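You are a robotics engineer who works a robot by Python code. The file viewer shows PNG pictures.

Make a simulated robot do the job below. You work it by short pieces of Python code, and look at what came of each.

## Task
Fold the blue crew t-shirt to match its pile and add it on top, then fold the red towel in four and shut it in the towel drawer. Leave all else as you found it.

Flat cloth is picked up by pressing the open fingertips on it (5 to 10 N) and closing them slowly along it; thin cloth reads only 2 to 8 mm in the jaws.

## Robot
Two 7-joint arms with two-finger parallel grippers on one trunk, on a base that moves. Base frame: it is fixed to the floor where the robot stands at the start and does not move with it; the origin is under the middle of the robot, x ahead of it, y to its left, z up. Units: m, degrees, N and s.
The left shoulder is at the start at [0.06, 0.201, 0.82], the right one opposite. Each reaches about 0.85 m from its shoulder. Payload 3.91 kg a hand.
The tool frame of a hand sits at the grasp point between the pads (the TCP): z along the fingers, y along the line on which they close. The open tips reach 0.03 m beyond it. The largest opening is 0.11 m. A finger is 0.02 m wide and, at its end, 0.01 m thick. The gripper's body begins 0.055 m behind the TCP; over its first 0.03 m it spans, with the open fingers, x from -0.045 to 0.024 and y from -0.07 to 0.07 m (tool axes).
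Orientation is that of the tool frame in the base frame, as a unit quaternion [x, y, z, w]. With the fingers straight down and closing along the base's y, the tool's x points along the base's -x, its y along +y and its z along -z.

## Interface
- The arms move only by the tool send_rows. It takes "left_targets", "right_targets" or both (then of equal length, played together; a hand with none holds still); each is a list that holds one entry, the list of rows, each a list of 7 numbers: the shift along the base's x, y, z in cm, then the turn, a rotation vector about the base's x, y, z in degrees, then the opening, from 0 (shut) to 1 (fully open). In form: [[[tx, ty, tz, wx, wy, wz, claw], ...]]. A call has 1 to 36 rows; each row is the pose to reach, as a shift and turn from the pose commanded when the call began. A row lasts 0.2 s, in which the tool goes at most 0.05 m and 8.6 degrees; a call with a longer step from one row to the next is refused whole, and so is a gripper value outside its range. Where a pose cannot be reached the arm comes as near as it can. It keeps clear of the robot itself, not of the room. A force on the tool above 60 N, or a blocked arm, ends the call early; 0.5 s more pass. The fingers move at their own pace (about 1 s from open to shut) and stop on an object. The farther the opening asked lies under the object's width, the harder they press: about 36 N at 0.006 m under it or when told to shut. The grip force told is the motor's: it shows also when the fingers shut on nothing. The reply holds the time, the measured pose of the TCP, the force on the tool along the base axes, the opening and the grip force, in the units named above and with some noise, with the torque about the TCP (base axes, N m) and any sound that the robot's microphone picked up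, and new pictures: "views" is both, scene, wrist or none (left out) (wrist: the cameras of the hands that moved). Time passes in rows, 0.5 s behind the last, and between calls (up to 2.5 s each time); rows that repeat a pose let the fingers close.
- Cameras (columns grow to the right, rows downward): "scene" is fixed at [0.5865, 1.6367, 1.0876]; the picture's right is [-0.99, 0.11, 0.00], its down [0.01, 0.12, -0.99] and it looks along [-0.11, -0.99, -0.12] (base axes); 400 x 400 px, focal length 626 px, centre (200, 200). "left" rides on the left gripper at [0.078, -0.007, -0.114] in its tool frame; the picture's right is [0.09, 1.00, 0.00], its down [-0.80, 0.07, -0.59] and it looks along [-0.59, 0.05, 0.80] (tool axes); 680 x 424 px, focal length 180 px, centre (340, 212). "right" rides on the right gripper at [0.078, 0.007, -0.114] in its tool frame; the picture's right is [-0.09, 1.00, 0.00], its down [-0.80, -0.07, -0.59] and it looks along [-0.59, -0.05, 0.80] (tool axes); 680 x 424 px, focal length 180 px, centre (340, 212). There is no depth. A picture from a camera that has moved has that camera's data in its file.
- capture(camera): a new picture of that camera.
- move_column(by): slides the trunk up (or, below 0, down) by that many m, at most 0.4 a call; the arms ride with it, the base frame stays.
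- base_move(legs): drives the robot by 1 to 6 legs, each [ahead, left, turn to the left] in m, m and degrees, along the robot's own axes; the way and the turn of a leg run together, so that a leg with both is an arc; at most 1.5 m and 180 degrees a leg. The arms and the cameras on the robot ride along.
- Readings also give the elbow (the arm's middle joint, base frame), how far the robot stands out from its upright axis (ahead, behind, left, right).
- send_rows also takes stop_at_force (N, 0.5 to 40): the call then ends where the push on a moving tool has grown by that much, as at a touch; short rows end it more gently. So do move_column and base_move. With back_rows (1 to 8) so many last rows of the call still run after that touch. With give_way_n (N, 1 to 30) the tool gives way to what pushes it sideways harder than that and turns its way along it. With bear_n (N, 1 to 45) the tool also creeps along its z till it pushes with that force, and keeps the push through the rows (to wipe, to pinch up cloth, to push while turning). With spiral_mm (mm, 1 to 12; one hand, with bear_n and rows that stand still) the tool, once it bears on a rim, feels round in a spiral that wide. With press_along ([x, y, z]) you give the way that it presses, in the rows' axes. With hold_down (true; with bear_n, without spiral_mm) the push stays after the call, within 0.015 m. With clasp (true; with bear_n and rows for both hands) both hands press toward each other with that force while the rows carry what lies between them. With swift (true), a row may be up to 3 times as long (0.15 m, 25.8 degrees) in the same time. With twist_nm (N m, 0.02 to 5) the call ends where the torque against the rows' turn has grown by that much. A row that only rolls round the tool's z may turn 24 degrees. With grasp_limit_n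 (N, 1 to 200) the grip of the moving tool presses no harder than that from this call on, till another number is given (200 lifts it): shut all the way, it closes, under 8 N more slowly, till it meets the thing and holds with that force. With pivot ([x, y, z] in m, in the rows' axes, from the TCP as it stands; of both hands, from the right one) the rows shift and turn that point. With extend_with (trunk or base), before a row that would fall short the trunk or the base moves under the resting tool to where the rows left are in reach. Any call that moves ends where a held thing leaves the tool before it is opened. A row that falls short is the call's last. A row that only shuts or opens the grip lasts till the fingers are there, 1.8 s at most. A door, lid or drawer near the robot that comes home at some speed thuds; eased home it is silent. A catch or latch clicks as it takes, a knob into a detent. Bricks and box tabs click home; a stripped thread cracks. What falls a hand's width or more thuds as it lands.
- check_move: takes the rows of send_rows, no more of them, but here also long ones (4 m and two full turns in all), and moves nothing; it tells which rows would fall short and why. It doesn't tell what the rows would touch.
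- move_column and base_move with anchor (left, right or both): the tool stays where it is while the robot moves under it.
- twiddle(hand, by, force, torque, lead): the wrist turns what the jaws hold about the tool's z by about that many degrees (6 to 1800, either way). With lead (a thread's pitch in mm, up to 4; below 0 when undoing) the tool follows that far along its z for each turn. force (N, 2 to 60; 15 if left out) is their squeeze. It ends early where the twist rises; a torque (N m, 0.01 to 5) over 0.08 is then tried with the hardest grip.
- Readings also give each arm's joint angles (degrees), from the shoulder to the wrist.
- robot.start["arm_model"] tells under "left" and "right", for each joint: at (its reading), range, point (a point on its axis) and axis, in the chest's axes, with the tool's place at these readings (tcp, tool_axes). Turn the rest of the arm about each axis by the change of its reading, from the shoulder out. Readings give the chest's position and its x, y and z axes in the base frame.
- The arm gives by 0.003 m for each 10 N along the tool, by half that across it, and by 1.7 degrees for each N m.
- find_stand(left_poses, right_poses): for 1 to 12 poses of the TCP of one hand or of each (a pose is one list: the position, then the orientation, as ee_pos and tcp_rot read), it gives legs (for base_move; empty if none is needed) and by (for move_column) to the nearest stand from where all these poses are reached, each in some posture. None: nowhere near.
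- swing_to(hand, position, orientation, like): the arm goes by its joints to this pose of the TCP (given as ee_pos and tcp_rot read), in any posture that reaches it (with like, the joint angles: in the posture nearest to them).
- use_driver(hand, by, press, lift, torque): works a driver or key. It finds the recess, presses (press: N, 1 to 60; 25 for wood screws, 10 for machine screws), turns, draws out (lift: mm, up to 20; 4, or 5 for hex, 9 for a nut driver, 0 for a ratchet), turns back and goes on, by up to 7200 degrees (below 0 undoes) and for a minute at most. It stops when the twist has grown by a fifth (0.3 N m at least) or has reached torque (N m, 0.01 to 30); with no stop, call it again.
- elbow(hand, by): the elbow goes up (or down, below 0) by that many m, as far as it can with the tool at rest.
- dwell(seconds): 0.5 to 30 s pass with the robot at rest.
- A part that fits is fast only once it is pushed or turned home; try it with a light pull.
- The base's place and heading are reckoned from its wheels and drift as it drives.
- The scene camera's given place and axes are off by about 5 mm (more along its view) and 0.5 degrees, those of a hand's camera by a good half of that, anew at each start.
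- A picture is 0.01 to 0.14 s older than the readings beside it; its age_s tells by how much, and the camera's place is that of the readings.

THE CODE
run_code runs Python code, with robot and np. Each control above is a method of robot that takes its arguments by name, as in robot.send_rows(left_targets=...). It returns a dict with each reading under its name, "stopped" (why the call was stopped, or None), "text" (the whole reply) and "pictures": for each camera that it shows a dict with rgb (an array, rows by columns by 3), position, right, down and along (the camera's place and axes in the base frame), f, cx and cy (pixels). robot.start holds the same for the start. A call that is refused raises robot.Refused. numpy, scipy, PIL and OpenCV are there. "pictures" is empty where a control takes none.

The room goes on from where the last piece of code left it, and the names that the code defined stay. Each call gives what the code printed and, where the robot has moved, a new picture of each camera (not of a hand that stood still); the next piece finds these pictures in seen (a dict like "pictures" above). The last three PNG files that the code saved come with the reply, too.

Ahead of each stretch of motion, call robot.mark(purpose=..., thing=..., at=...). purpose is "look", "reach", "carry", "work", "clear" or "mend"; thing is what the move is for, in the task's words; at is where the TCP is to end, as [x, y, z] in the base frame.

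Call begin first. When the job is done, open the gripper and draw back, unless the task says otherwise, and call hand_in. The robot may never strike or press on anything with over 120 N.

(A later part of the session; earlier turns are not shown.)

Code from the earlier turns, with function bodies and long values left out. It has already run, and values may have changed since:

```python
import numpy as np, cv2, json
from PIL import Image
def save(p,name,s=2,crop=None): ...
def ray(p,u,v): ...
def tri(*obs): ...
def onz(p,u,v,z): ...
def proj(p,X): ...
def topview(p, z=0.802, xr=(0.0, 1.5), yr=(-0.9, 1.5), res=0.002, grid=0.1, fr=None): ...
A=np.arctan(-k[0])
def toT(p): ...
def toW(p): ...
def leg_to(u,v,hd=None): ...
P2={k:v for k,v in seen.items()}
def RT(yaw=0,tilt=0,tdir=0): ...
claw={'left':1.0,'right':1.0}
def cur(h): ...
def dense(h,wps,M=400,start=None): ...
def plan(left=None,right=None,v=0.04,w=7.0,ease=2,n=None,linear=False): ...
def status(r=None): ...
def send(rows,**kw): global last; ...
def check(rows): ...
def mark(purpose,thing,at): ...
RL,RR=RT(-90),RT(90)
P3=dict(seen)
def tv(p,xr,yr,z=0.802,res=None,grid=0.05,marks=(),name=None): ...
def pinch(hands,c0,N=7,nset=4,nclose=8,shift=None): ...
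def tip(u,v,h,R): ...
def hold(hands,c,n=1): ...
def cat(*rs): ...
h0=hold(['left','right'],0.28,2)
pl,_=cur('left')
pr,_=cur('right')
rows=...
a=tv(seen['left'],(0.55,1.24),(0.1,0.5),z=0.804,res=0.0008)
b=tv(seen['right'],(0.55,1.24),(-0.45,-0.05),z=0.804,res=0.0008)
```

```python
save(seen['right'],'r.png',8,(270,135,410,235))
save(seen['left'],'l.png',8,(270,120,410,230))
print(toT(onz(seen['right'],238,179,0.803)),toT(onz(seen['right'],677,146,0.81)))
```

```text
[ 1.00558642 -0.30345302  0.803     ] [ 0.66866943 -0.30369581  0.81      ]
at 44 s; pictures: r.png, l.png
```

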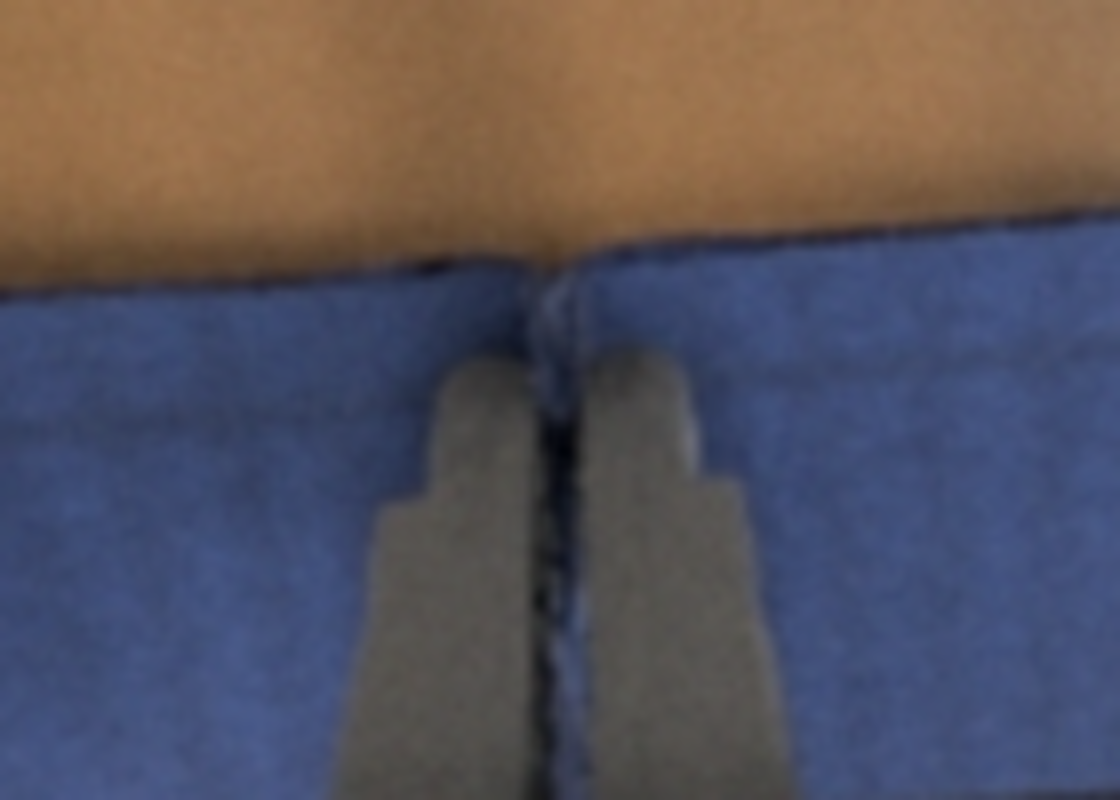

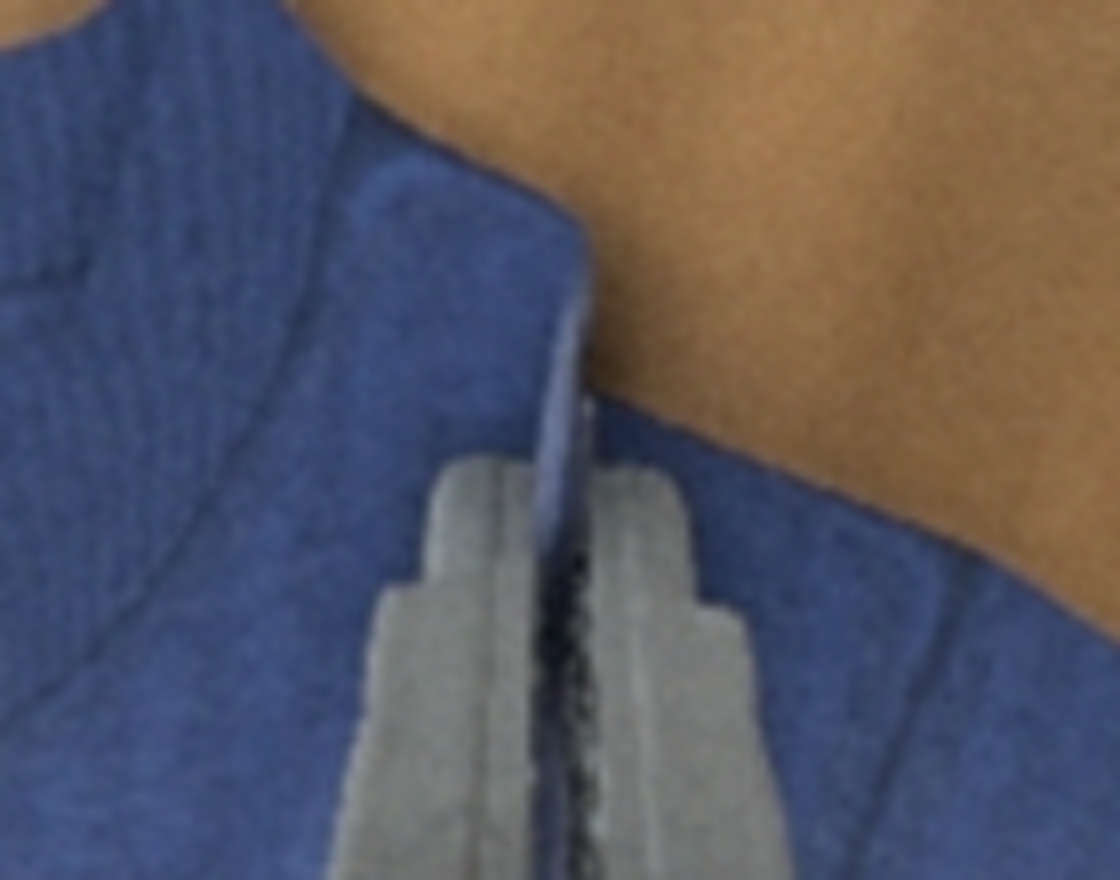

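```python
mark('work','blue crew t-shirt',[0.705,0.335,1.062])
send(plan(left=[([0.903,0.332,0.86],RL,0),([0.815,0.334,0.96],),([0.705,0.335,1.062],)],right=[([0.902,-0.289,0.86],RR,0),([0.815,-0.291,0.96],),([0.705,-0.292,1.062],)],v=0.03));status()
```

```text
left T [0.7045 0.3351 1.0588] x [-0.  1.  0.] z [ 0.  0. -1.] F [ 0.1 -1.1 -0.4] w 0.0041 g 36.2 q [18.4, 12.0, 12.8, 109.4, -26.6, 59.4, -82.5] elb [0.44 0.37 1.42]
right T [ 0.7035 -0.2916  1.0585] x [-0. -1. -0.] z [-0.  0. -1.] F [ 0.2  1.3 -1.1] w 0.0033 g 36.3 q [13.1, 10.7, 1.3, 108.8, -23.4, 58.5, -89.3] elb [ 0.44 -0.29  1.43]
base [0.312 0.031] 0.4 chest z 1.1197 stopped None
  > left joints allow a turn about the tool's z of: [90.0, -260.0]
  > right joints allow a turn about the tool's z of: [270.0, -80.0]
at 47 s; pictures: scene, right, left
```

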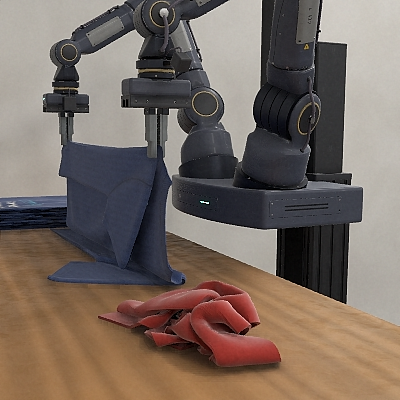

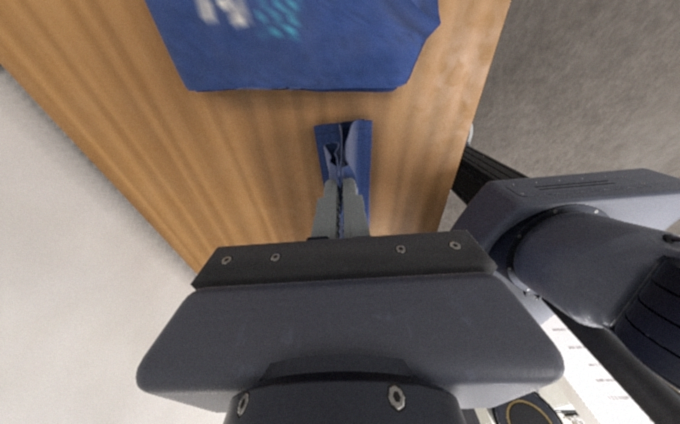

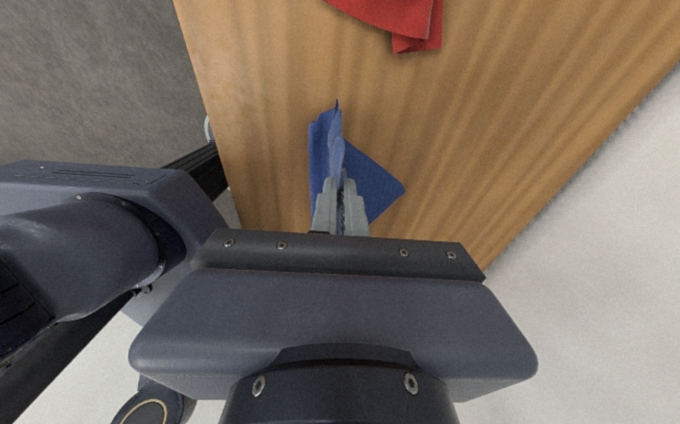

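```python
save(seen['scene'],'s.png',6,(30,130,210,300))
save(seen['right'],'r.png',8,(290,110,400,220))
print(toT(onz(seen['right'],314,126,0.803)),toT(onz(seen['right'],371,120,0.81)),toT(onz(seen['left'],406,190,0.803)),toT(onz(seen['left'],309,124,0.81)))
```

```text
[ 0.75190292 -0.30136964  0.803     ] [ 0.64613504 -0.30322471  0.81      ] [0.86972543 0.21982172 0.803     ] [0.64694134 0.342506   0.81      ]
at 47 s; pictures: s.png, r.png
```

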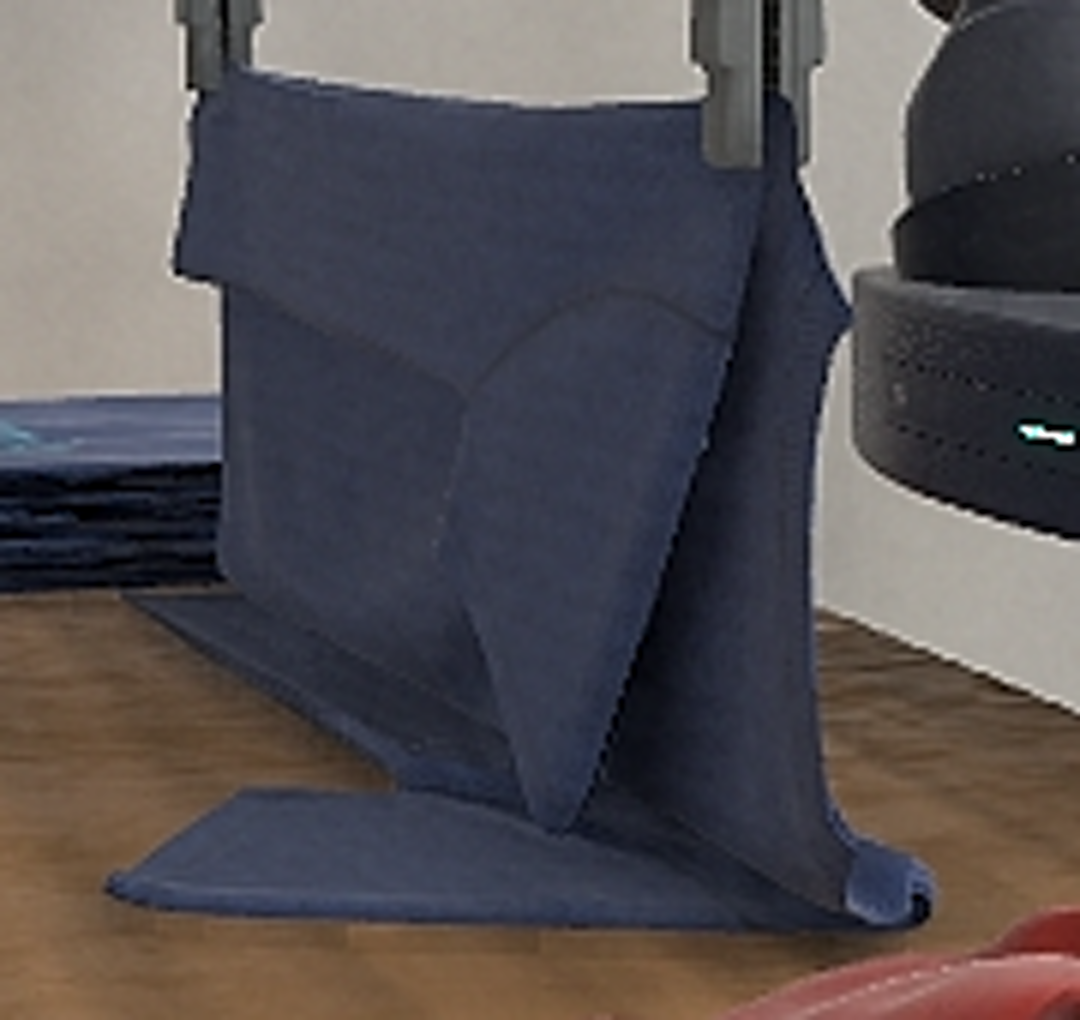

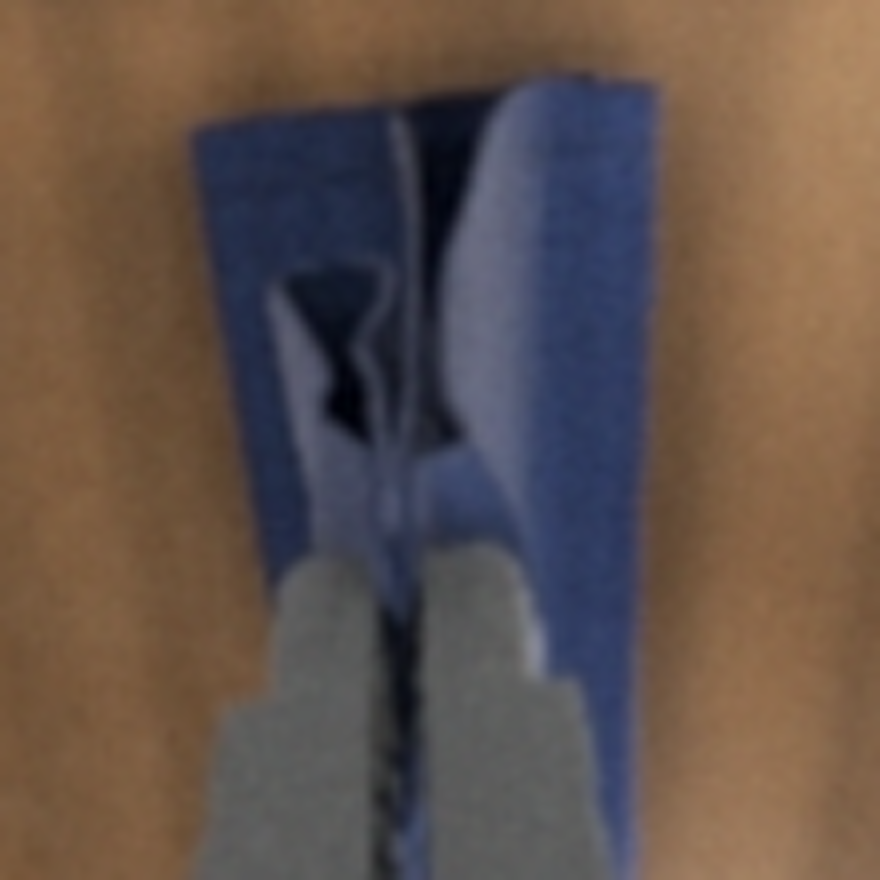

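```python
path=[(0.755,0.195,4),(0.828,0.11,12),(0.879,0.045,22),(0.899,0.018,25)]
Lw=[(tip(u,0.335,h,RT(-90,t,180)),RT(-90,t,180),0) for u,h,t in path]
Rw=[(tip(u,-0.292,h,RT(90,t,180)),RT(90,t,180),0) for u,h,t in path]
rows=plan(left=Lw,right=Rw,v=0.025);c=robot.check_move(**rows);print(c['text'])
if 'every row' in c['text']:
    mark('work','blue crew t-shirt',Lw[-1][0])
    send(rows);status()
```

```text
every row is in reach
left T [0.9123 0.3343 0.8469] x [ 0.  1. -0.] z [-0.42  0.   -0.91] F [ 0.1 -0.7 -0.1] w 0.0041 g 36.4 q [11.9, 84.2, 7.1, 21.0, -29.8, 97.5, -94.1] elb [0.7  0.31 1.13]
right T [ 0.9118 -0.2922  0.847 ] x [ 0. -1.  0.] z [-0.42 -0.   -0.91] F [ 0.5  1.  -0.2] w 0.0033 g 36.2 q [13.4, 83.0, -0.6, 21.3, -23.1, 96.5, -97.2] elb [ 0.7  -0.25  1.13]
base [0.312 0.031] 0.4 chest z 1.1197 stopped None
  > left joints allow a turn about the tool's z of: [80.0, -270.0]
  > right joints allow a turn about the tool's z of: [270.0, -70.0]
at 54 s; pictures: scene, right, left
```

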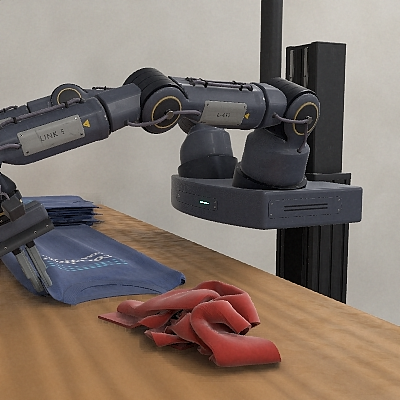

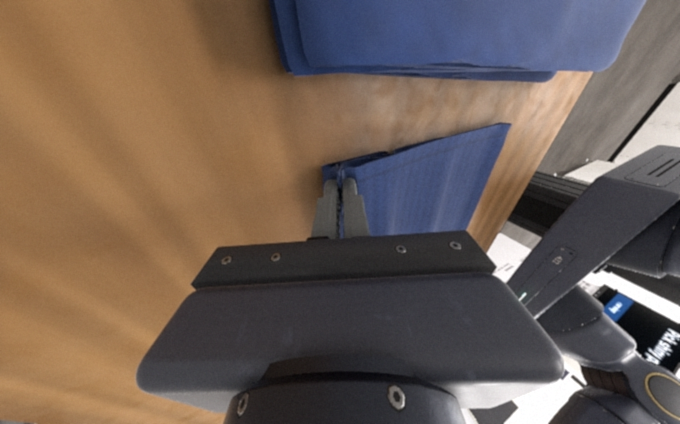

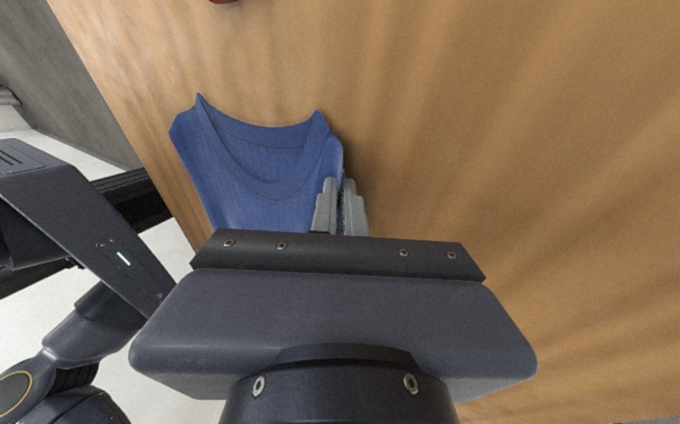

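```python
h0=hold(['left','right'],0.28,2)
claw['left']=claw['right']=0.28
pl,_=cur('left');pr,_=cur('right')
rows=plan(left=[(pl+[0.010,0,0.03],RT(-90,20,180),.3),([0.915,0.30,0.94],RT(-100,6,180),.45),([0.895,0.06,0.96],RT(-180),.55)],
          right=[(pr+[0.010,0,0.03],RT(90,20,180),.3),([0.90,-0.27,0.94],RT(80,6,180),.45),([0.67,0.0,0.96],RT(0),.55)],v=0.035)
rows=cat(h0,rows)
c=robot.check_move(**rows);print(c['text'])
if 'every row' in c['text']:
    mark('reach','blue crew t-shirt',[0.895,0.06,0.96])
    send(rows);status()
```

```text
every row is in reach
left T [0.8939 0.0604 0.9608] x [ 1. -0. -0.] z [-0. -0. -1.] F [-0.1  0.   0.1] w 0.0599 g 0.0 q [-6.5, 63.7, 26.0, 64.1, -45.2, 70.2, -138.6] elb [0.67 0.26 1.27]
right T [6.696e-01 1.000e-04 9.607e-01] x [-1.   -0.01  0.  ] z [-0.  0. -1.] F [ 0.3 -0.   0. ] w 0.0607 g 0.0 q [-46.2, 39.2, -19.7, 116.7, -8.5, 36.2, 37.0] elb [ 0.52 -0.11  1.42]
base [0.312 0.031] 0.4 chest z 1.1195 stopped None
  > left joints allow a turn about the tool's z of: [40.0, -350.0]
  > right joints allow a turn about the tool's z of: [200.0, -250.0]
at 60 s; pictures: scene, right, left
```

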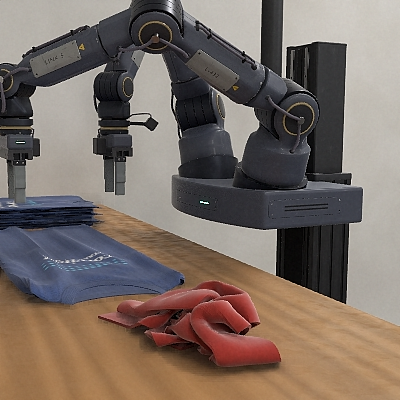

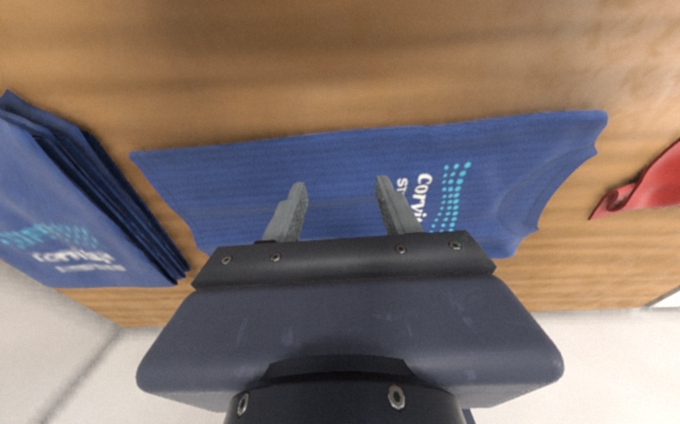

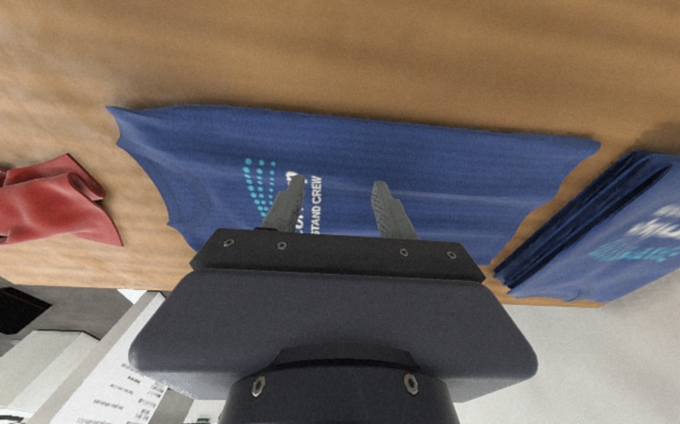

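```python
P4=dict(seen)
a=tv(seen['left'],(0.55,1.0),(-0.7,0.5),z=0.812,res=0.001)
b=tv(seen['right'],(0.55,1.0),(-0.7,0.5),z=0.812,res=0.001)
Image.fromarray(np.vstack([a,b])).save('l.png')
save(seen['scene'],'s.png',5,(0,190,240,330))
```

```text
at 60 s; pictures: l.png, s.png
```

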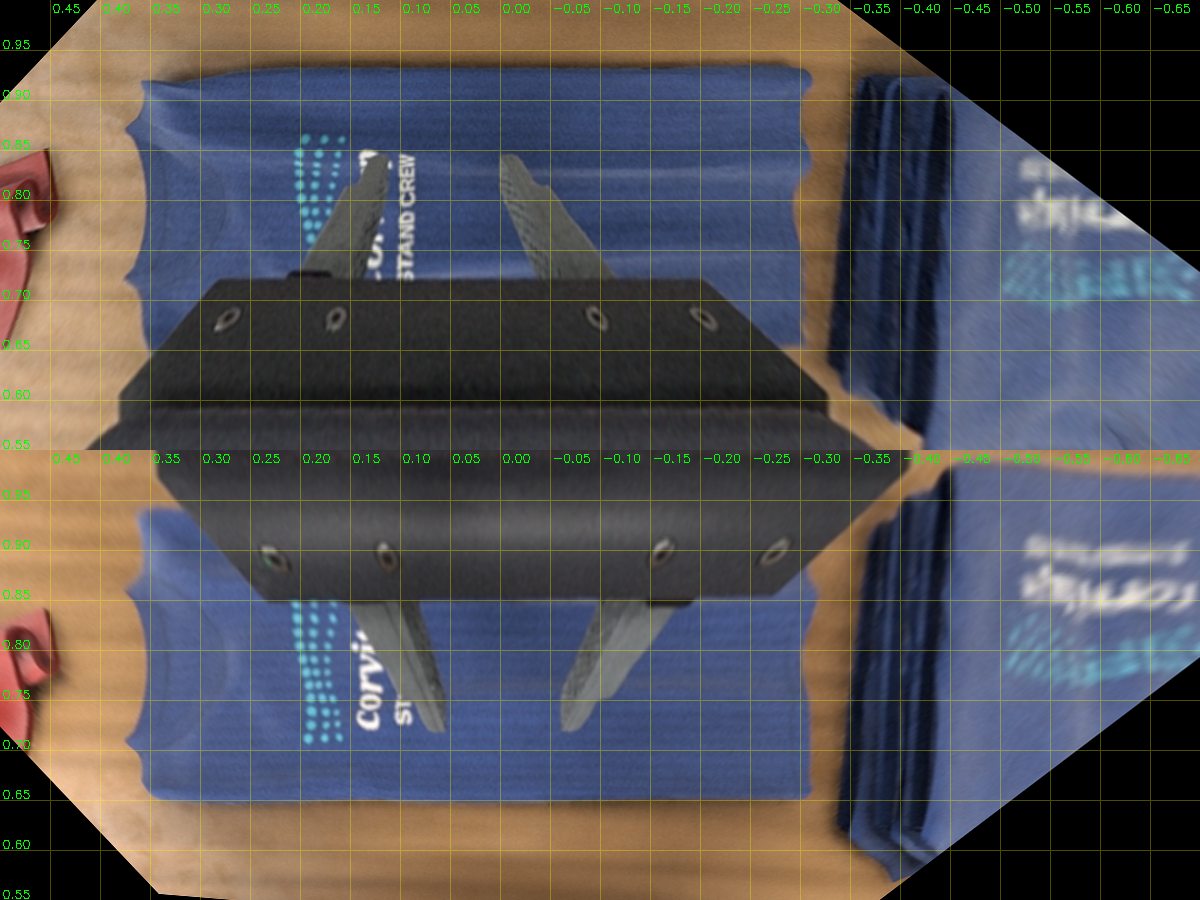

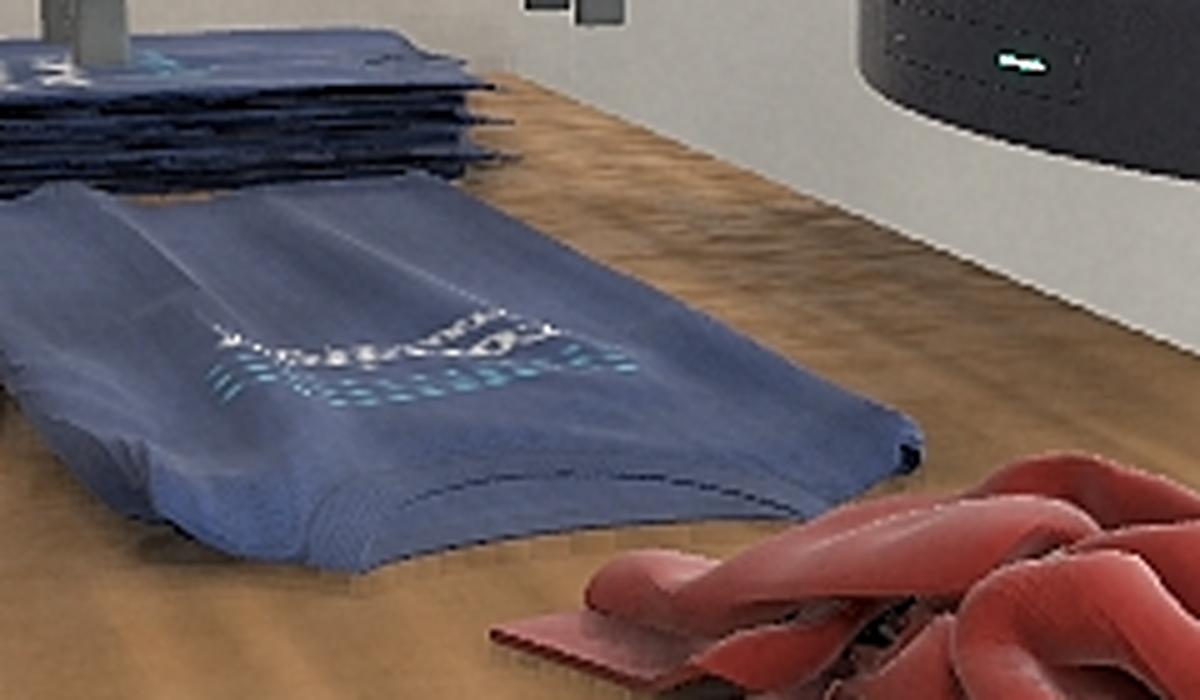

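```python
mark('reach','blue crew t-shirt',[0.908,0.025,0.835])
send(plan(left=[([0.906,0.028,0.89],RT(-180),.58),([0.908,0.025,0.838],RT(-180),.58)],right=[([0.673,0.022,0.89],RT(0),.58),([0.674,0.025,0.838],RT(0),.58)],v=0.03));status()
mark('work','blue crew t-shirt',[0.908,0.025,0.834])
pinch(['left','right'],0.58,N=8,nset=3,nclose=9);status()
```

```text
left T [0.9084 0.025  0.8375] x [ 1.    0.01 -0.  ] z [-0. -0. -1.] F [0.  0.  0.3] w 0.064 g 0.0 q [-8.4, 80.6, 22.1, 53.6, -47.9, 62.5, -137.9] elb [0.7  0.21 1.19]
right T [0.6742 0.0244 0.8375] x [-1.  0. -0.] z [ 0. -0. -1.] F [0.4 0.4 0.4] w 0.0636 g 0.0 q [-41.8, 61.4, -17.2, 112.3, -6.5, 18.1, 38.8] elb [ 0.59 -0.04  1.34]
base [0.312 0.031] 0.4 chest z 1.1195 stopped None
  > left joints allow a turn about the tool's z of: [40.0, -330.0]
  > right joints allow a turn about the tool's z of: [200.0, -260.0]
left T [0.9086 0.0244 0.8339] x [1.   0.01 0.  ] z [ 0. -0. -1.] F [-1.3  0.   9. ] w 0.0078 g 11.8 q [-8.4, 81.1, 21.9, 53.3, -48.0, 61.9, -137.9] elb [0.7  0.21 1.19]
right T [0.6746 0.0252 0.8345] x [-1.    0.   -0.01] z [ 0.01  0.   -1.  ] F [1.1 1.  5.5] w 0.0081 g 13.2 q [-41.8, 62.0, -17.3, 112.2, -6.3, 17.2, 38.9] elb [ 0.59 -0.03  1.34]
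base [0.312 0.031] 0.4 chest z 1.1195 stopped None
  > left_mean force: [-0.64, -0.15, 7.85]
  > right_mean force: [0.4, 0.47, 7.59]
  > left joints allow a turn about the tool's z of: [40.0, -320.0]
  > right joints allow a turn about the tool's z of: [200.0, -260.0]
at 72 s; pictures: scene, right, left
```

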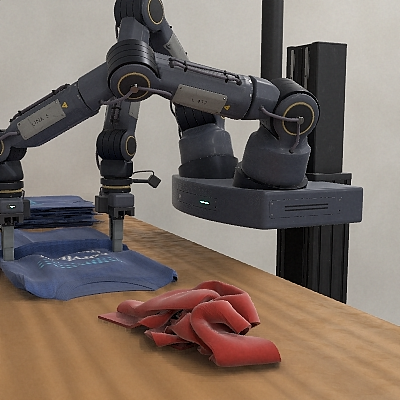

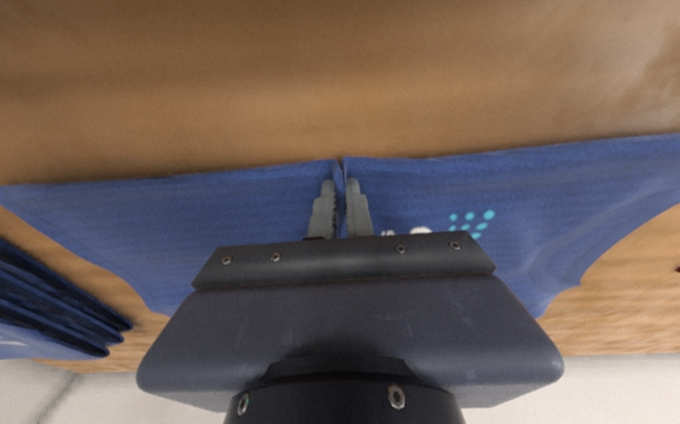

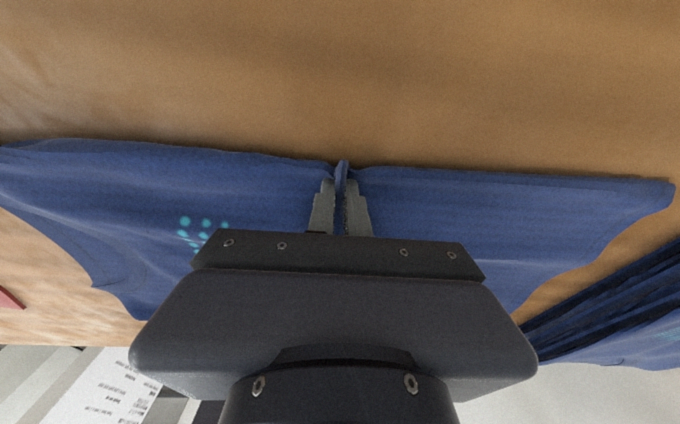

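```python
def pair(c,phi,half=0.118,tilt=0,tdir=180):
    d=np.array([np.cos(np.radians(phi)),np.sin(np.radians(phi))])*half
    Rl,Rr=RT(-180+phi,tilt,tdir),RT(phi,tilt,tdir)
    return (tip(c[0]+d[0],c[1]+d[1],c[2],Rl),Rl,0),(tip(c[0]-d[0],c[1]-d[1],c[2],Rr),Rr,0)
W=[pair((0.7915,0.025,0.10),0),pair((0.78,0.025,0.25),0),pair((0.76,0.025,0.35),4),pair((0.735,0.02,0.395),25),pair((0.71,0.01,0.415),48),pair((0.69,0.0,0.425),70),pair((0.68,-0.005,0.425),90)]
rows=plan(left=[w[0] for w in W],right=[w[1] for w in W],v=0.03,w=5.5,ease=3)
c=robot.check_move(**rows);print(len(rows['left_targets'][0]),c['text'])
if 'every row' in c['text']:
    mark('work','blue crew t-shirt',W[-1][0][0])
    send(rows);status()
```

```text
31 every row is in reach
left T [0.6796 0.113  1.2541] x [ 0.  1. -0.] z [-0. -0. -1.] F [ 0.1 -0.  -0.5] w 0.0074 g 11.0 q [-20.7, 13.9, 20.4, 86.4, -19.6, 94.0, -48.7] elb [0.45 0.32 1.44]
right T [ 0.6798 -0.1235  1.2543] x [-0.   -1.    0.01] z [ 0.   -0.01 -1.  ] F [ 0.   0.1 -0.7] w 0.007 g 10.1 q [-44.6, 5.8, -18.9, 90.4, -16.6, 93.0, -63.4] elb [ 0.4  -0.26  1.44]
base [0.312 0.031] 0.4 chest z 1.1196 stopped None
  > left joints allow a turn about the tool's z of: [130.0, -230.0]
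  > right joints allow a turn about the tool's z of: [240.0, -110.0]
at 79 s; pictures: scene, right, left
```

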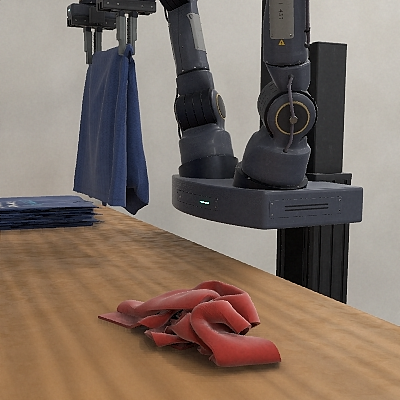

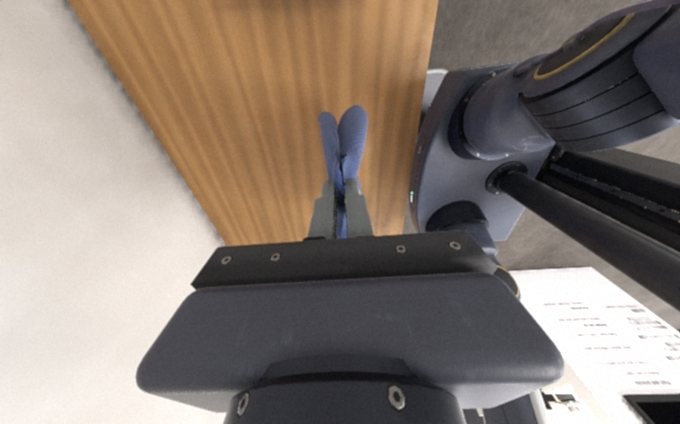

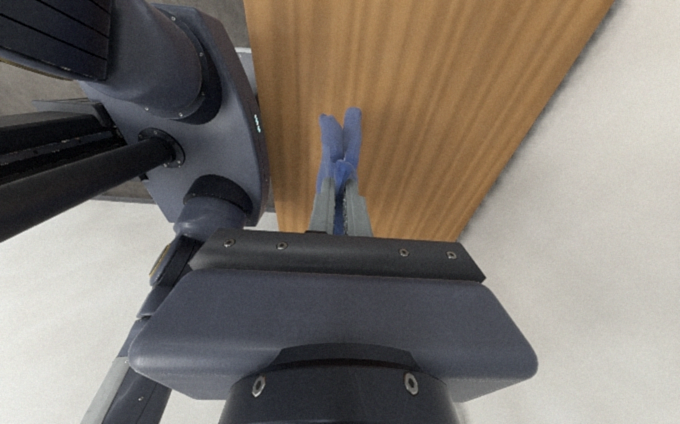

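```python
save(seen['scene'],'s.png',5,(40,20,200,240))
def onv(p,u,v,vv):
    o,d=ray(p,u,v);o=toT(o);d=toT(d);return o+d*(vv-o[1])/d[1]
for px,vv in [((124,208),0.135),((133,215),0.10),((147,204),-0.0),((74,191),-0.145)]: print(onv(seen['scene'],*px,vv).round(3))
# pile corners from several views
P2r,P2l=P2['right'],P2['left']
print('far-left top',toT(tri((P2r,187,130),(P2r,187,130),(P4['left'],628,152))[0]) if False else '')
a=tv(P3['right'],(0.5,1.0),(-0.45,-0.25),z=0.858,res=0.000625)
b=tv(P2['right'],(0.5,1.0),(-0.7,-0.25),z=0.858,res=0.000625)
c=tv(P4['right'],(0.5,1.0),(-0.7,-0.25),z=0.858,res=0.000625)
Image.fromarray(np.hstack([a,b,c])).save('l.png')
```

```text
[0.69  0.135 0.915]
[0.659 0.1   0.894]
[0.589 0.    0.901]
[ 0.722 -0.145  0.924]
far-left top
at 79 s; pictures: s.png, l.png
```

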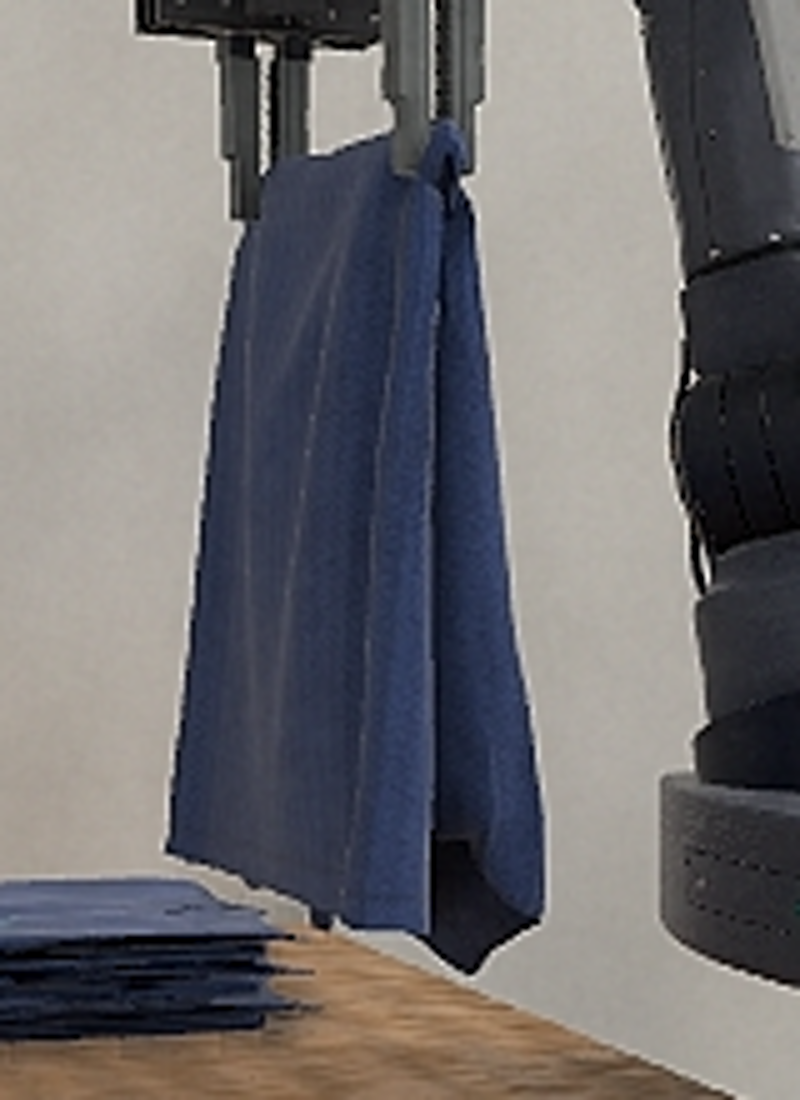

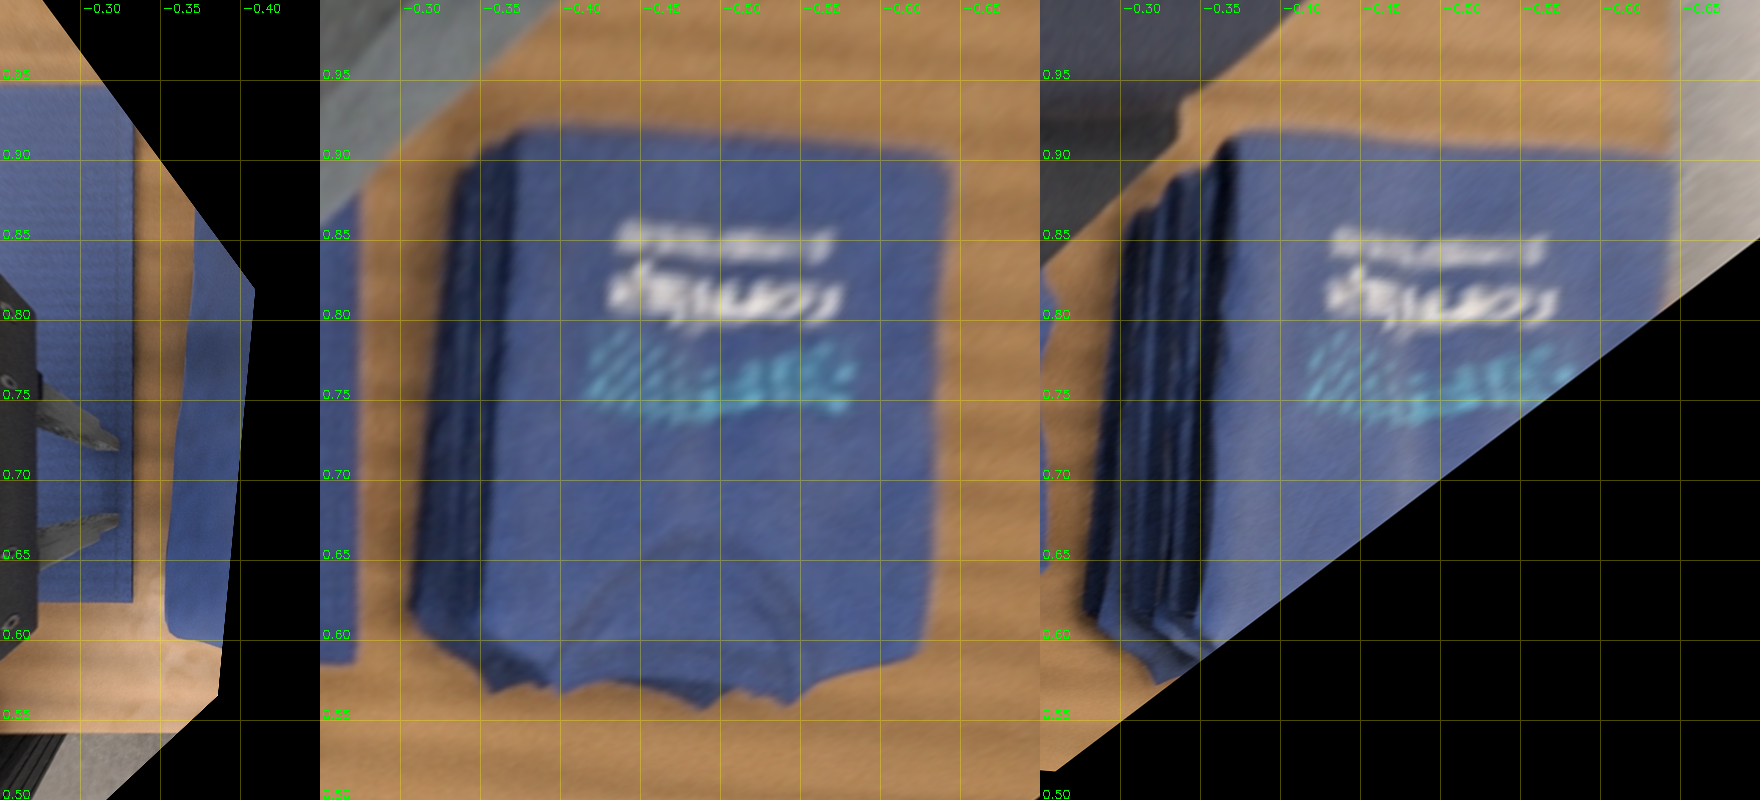

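```python
lg=leg_to(0.318,-0.395,np.degrees(A)-3.6);print(lg)
mark('carry','blue crew t-shirt',[0.69,-0.34,1.254])
last=robot.base_move(legs=[lg]);status()
```

```text
[0.018017860341616704, -0.42564436492375085, -4.035623506219553]
left T [ 0.6894 -0.3297  1.2541] x [ 0.07  1.   -0.  ] z [-0.01 -0.   -1.  ] F [ 0.1  0.1 -0.6] w 0.0074 g 11.6 q [-20.6, 13.9, 20.4, 86.3, -19.6, 94.0, -48.8] elb [ 0.47 -0.11  1.44]
right T [ 0.6753 -0.5661  1.2538] x [-0.06 -1.    0.01] z [ 0.   -0.01 -1.  ] F [ 0.1  0.5 -0.7] w 0.007 g 9.7 q [-44.6, 5.8, -18.9, 90.4, -16.6, 92.9, -63.4] elb [ 0.39 -0.69  1.44]
base [ 0.319 -0.387] -3.1 chest z 1.1196 stopped None
at 82 s; pictures: scene, right, left
```

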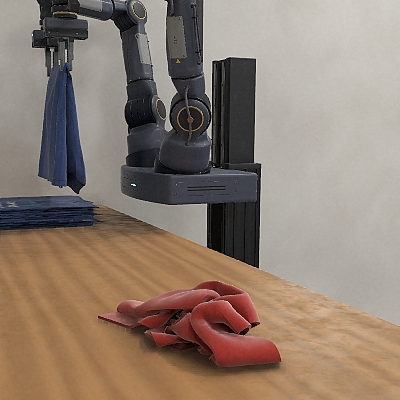

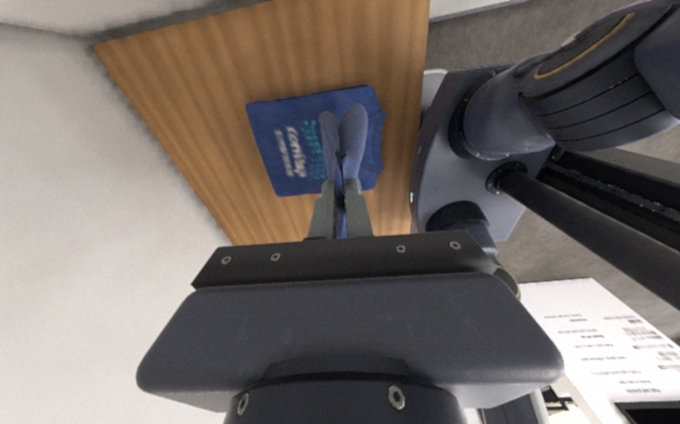

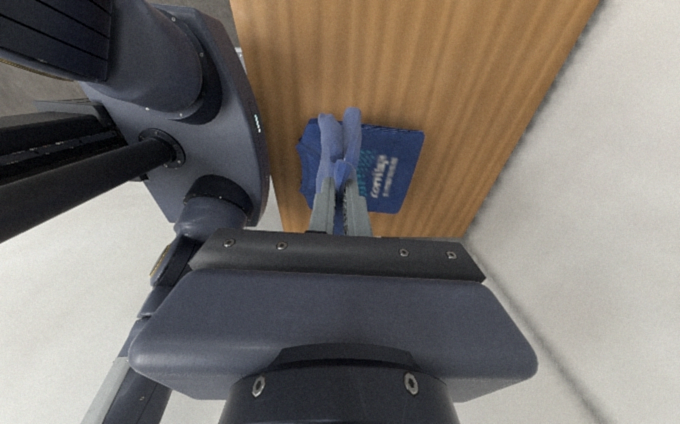

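```python
a=tv(seen['left'],(0.45,1.0),(-0.72,-0.27),z=0.858,res=0.000625)
b=tv(seen['right'],(0.45,1.0),(-0.72,-0.27),z=0.858,res=0.000625)
Image.fromarray(np.hstack([a,b])).save('l.png')
```

```text
at 82 s; pictures: l.png
```

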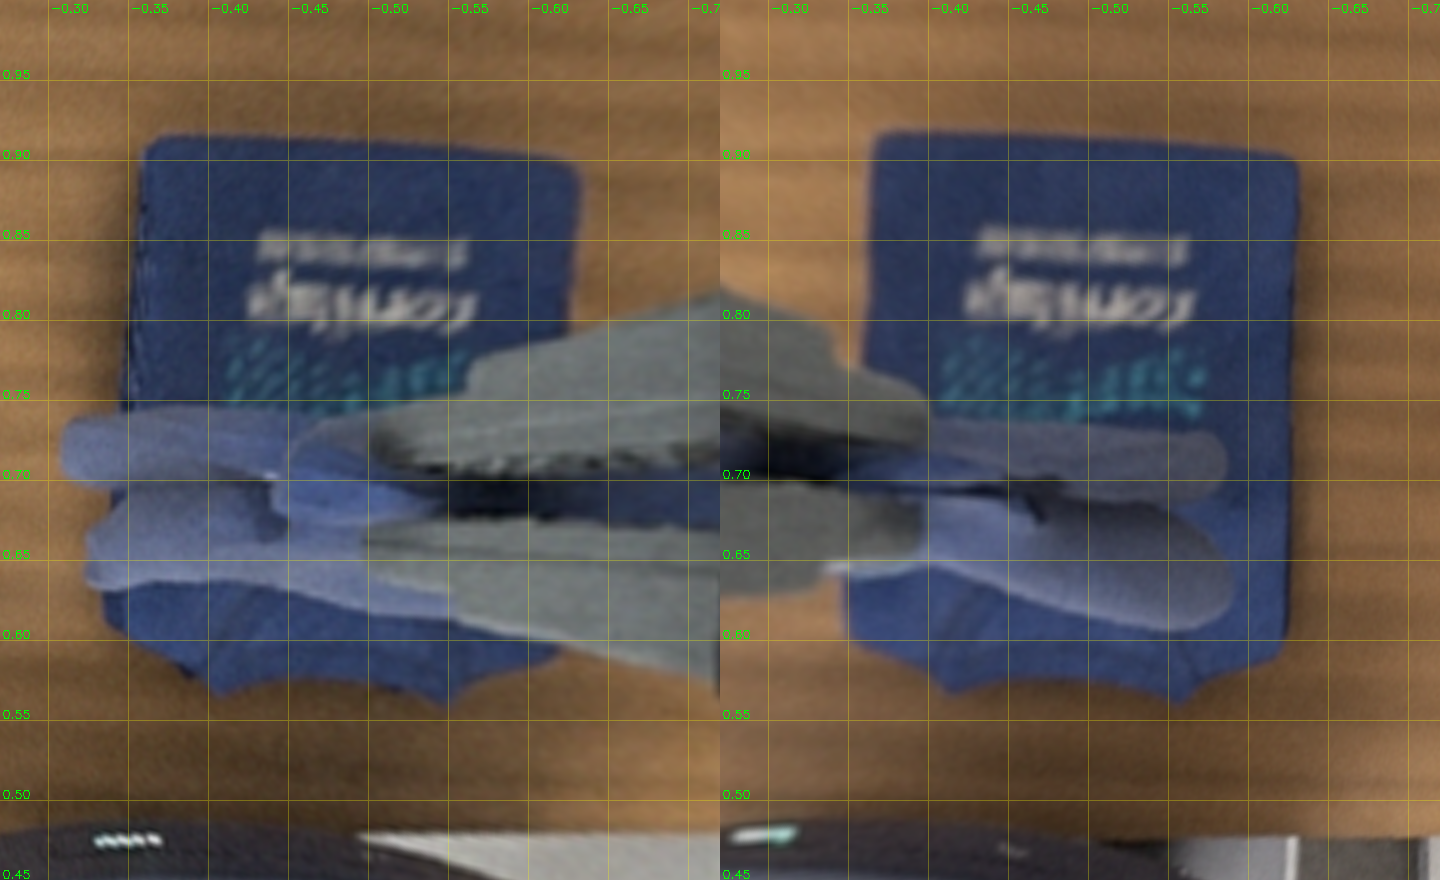

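```python
def vc(u): return -0.481-(u-0.595)*0.051
HP=0.056
def pp(u,h,t=0): return pair((u,vc(u),HP+h),87,tilt=t,tdir=177)
W=[pp(0.61,0.358),pp(0.565,0.335),pp(0.562,0.305),pp(0.60,0.297),pp(0.65,0.273,2),pp(0.72,0.22,6)]
rows=plan(left=[w[0] for w in W],right=[w[1] for w in W],v=0.02,ease=2)
c=robot.check_move(**rows);print(len(rows['left_targets'][0]),c['text'])
if 'every row' in c['text']:
    mark('carry','blue crew t-shirt',W[-1][0][0])
    send(rows);status()
```

```text
20 every row is in reach
left T [ 0.7293 -0.3697  1.1076] x [0.05 1.   0.  ] z [-0.1   0.01 -0.99] F [ 0.1 -0.  -0.3] w 0.0074 g 11.5 q [-18.2, 30.4, 17.1, 93.3, -22.4, 75.5, -45.5] elb [ 0.55 -0.15  1.41]
right T [ 0.7169 -0.6049  1.108 ] x [-0.05 -1.    0.  ] z [-0.1  0.  -1. ] F [ 0.2  0.2 -0.7] w 0.007 g 10.1 q [-33.3, 18.8, -27.5, 100.5, -11.6, 71.3, -78.3] elb [ 0.45 -0.65  1.44]
base [ 0.319 -0.387] -3.1 chest z 1.1201 stopped None
  > left joints allow a turn about the tool's z of: [160.0, -290.0]
  > right joints allow a turn about the tool's z of: [320.0, -100.0]
  > the right forearm leant on something, up to 19 N
at 87 s; pictures: scene, right, left
```

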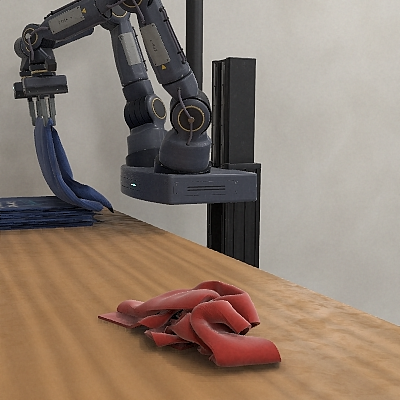

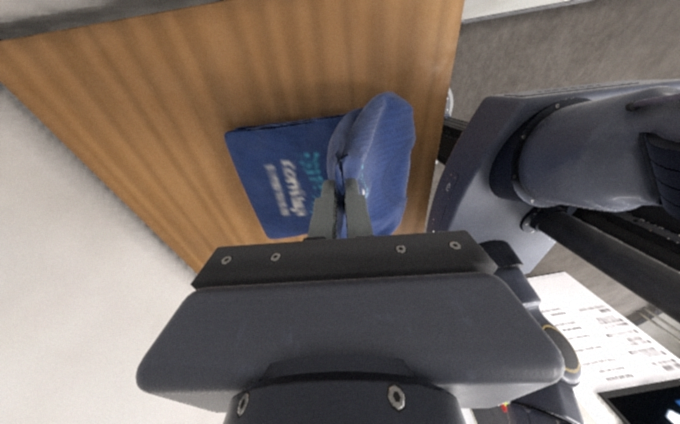

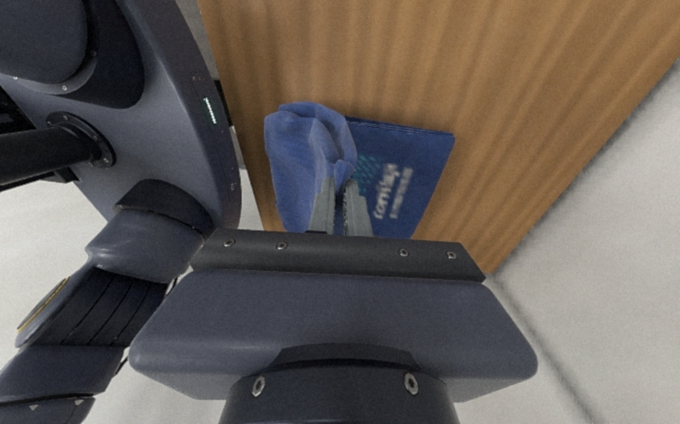

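```python
save(seen['scene'],'s.png',7,(0,100,150,240))
Image.fromarray(tv(seen['right'],(0.35,1.3),(-0.95,-0.3),z=0.80)).save('r.png')
for px in [(114,211),(100,206),(95,211)]: print(onv(seen['scene'],*px,-0.4).round(3))
print(robot.dwell.__doc__)
```

```text
[ 0.54  -0.4    0.831]
[ 0.582 -0.4    0.849]
[ 0.597 -0.4    0.835]
None
at 87 s; pictures: s.png, r.png
```

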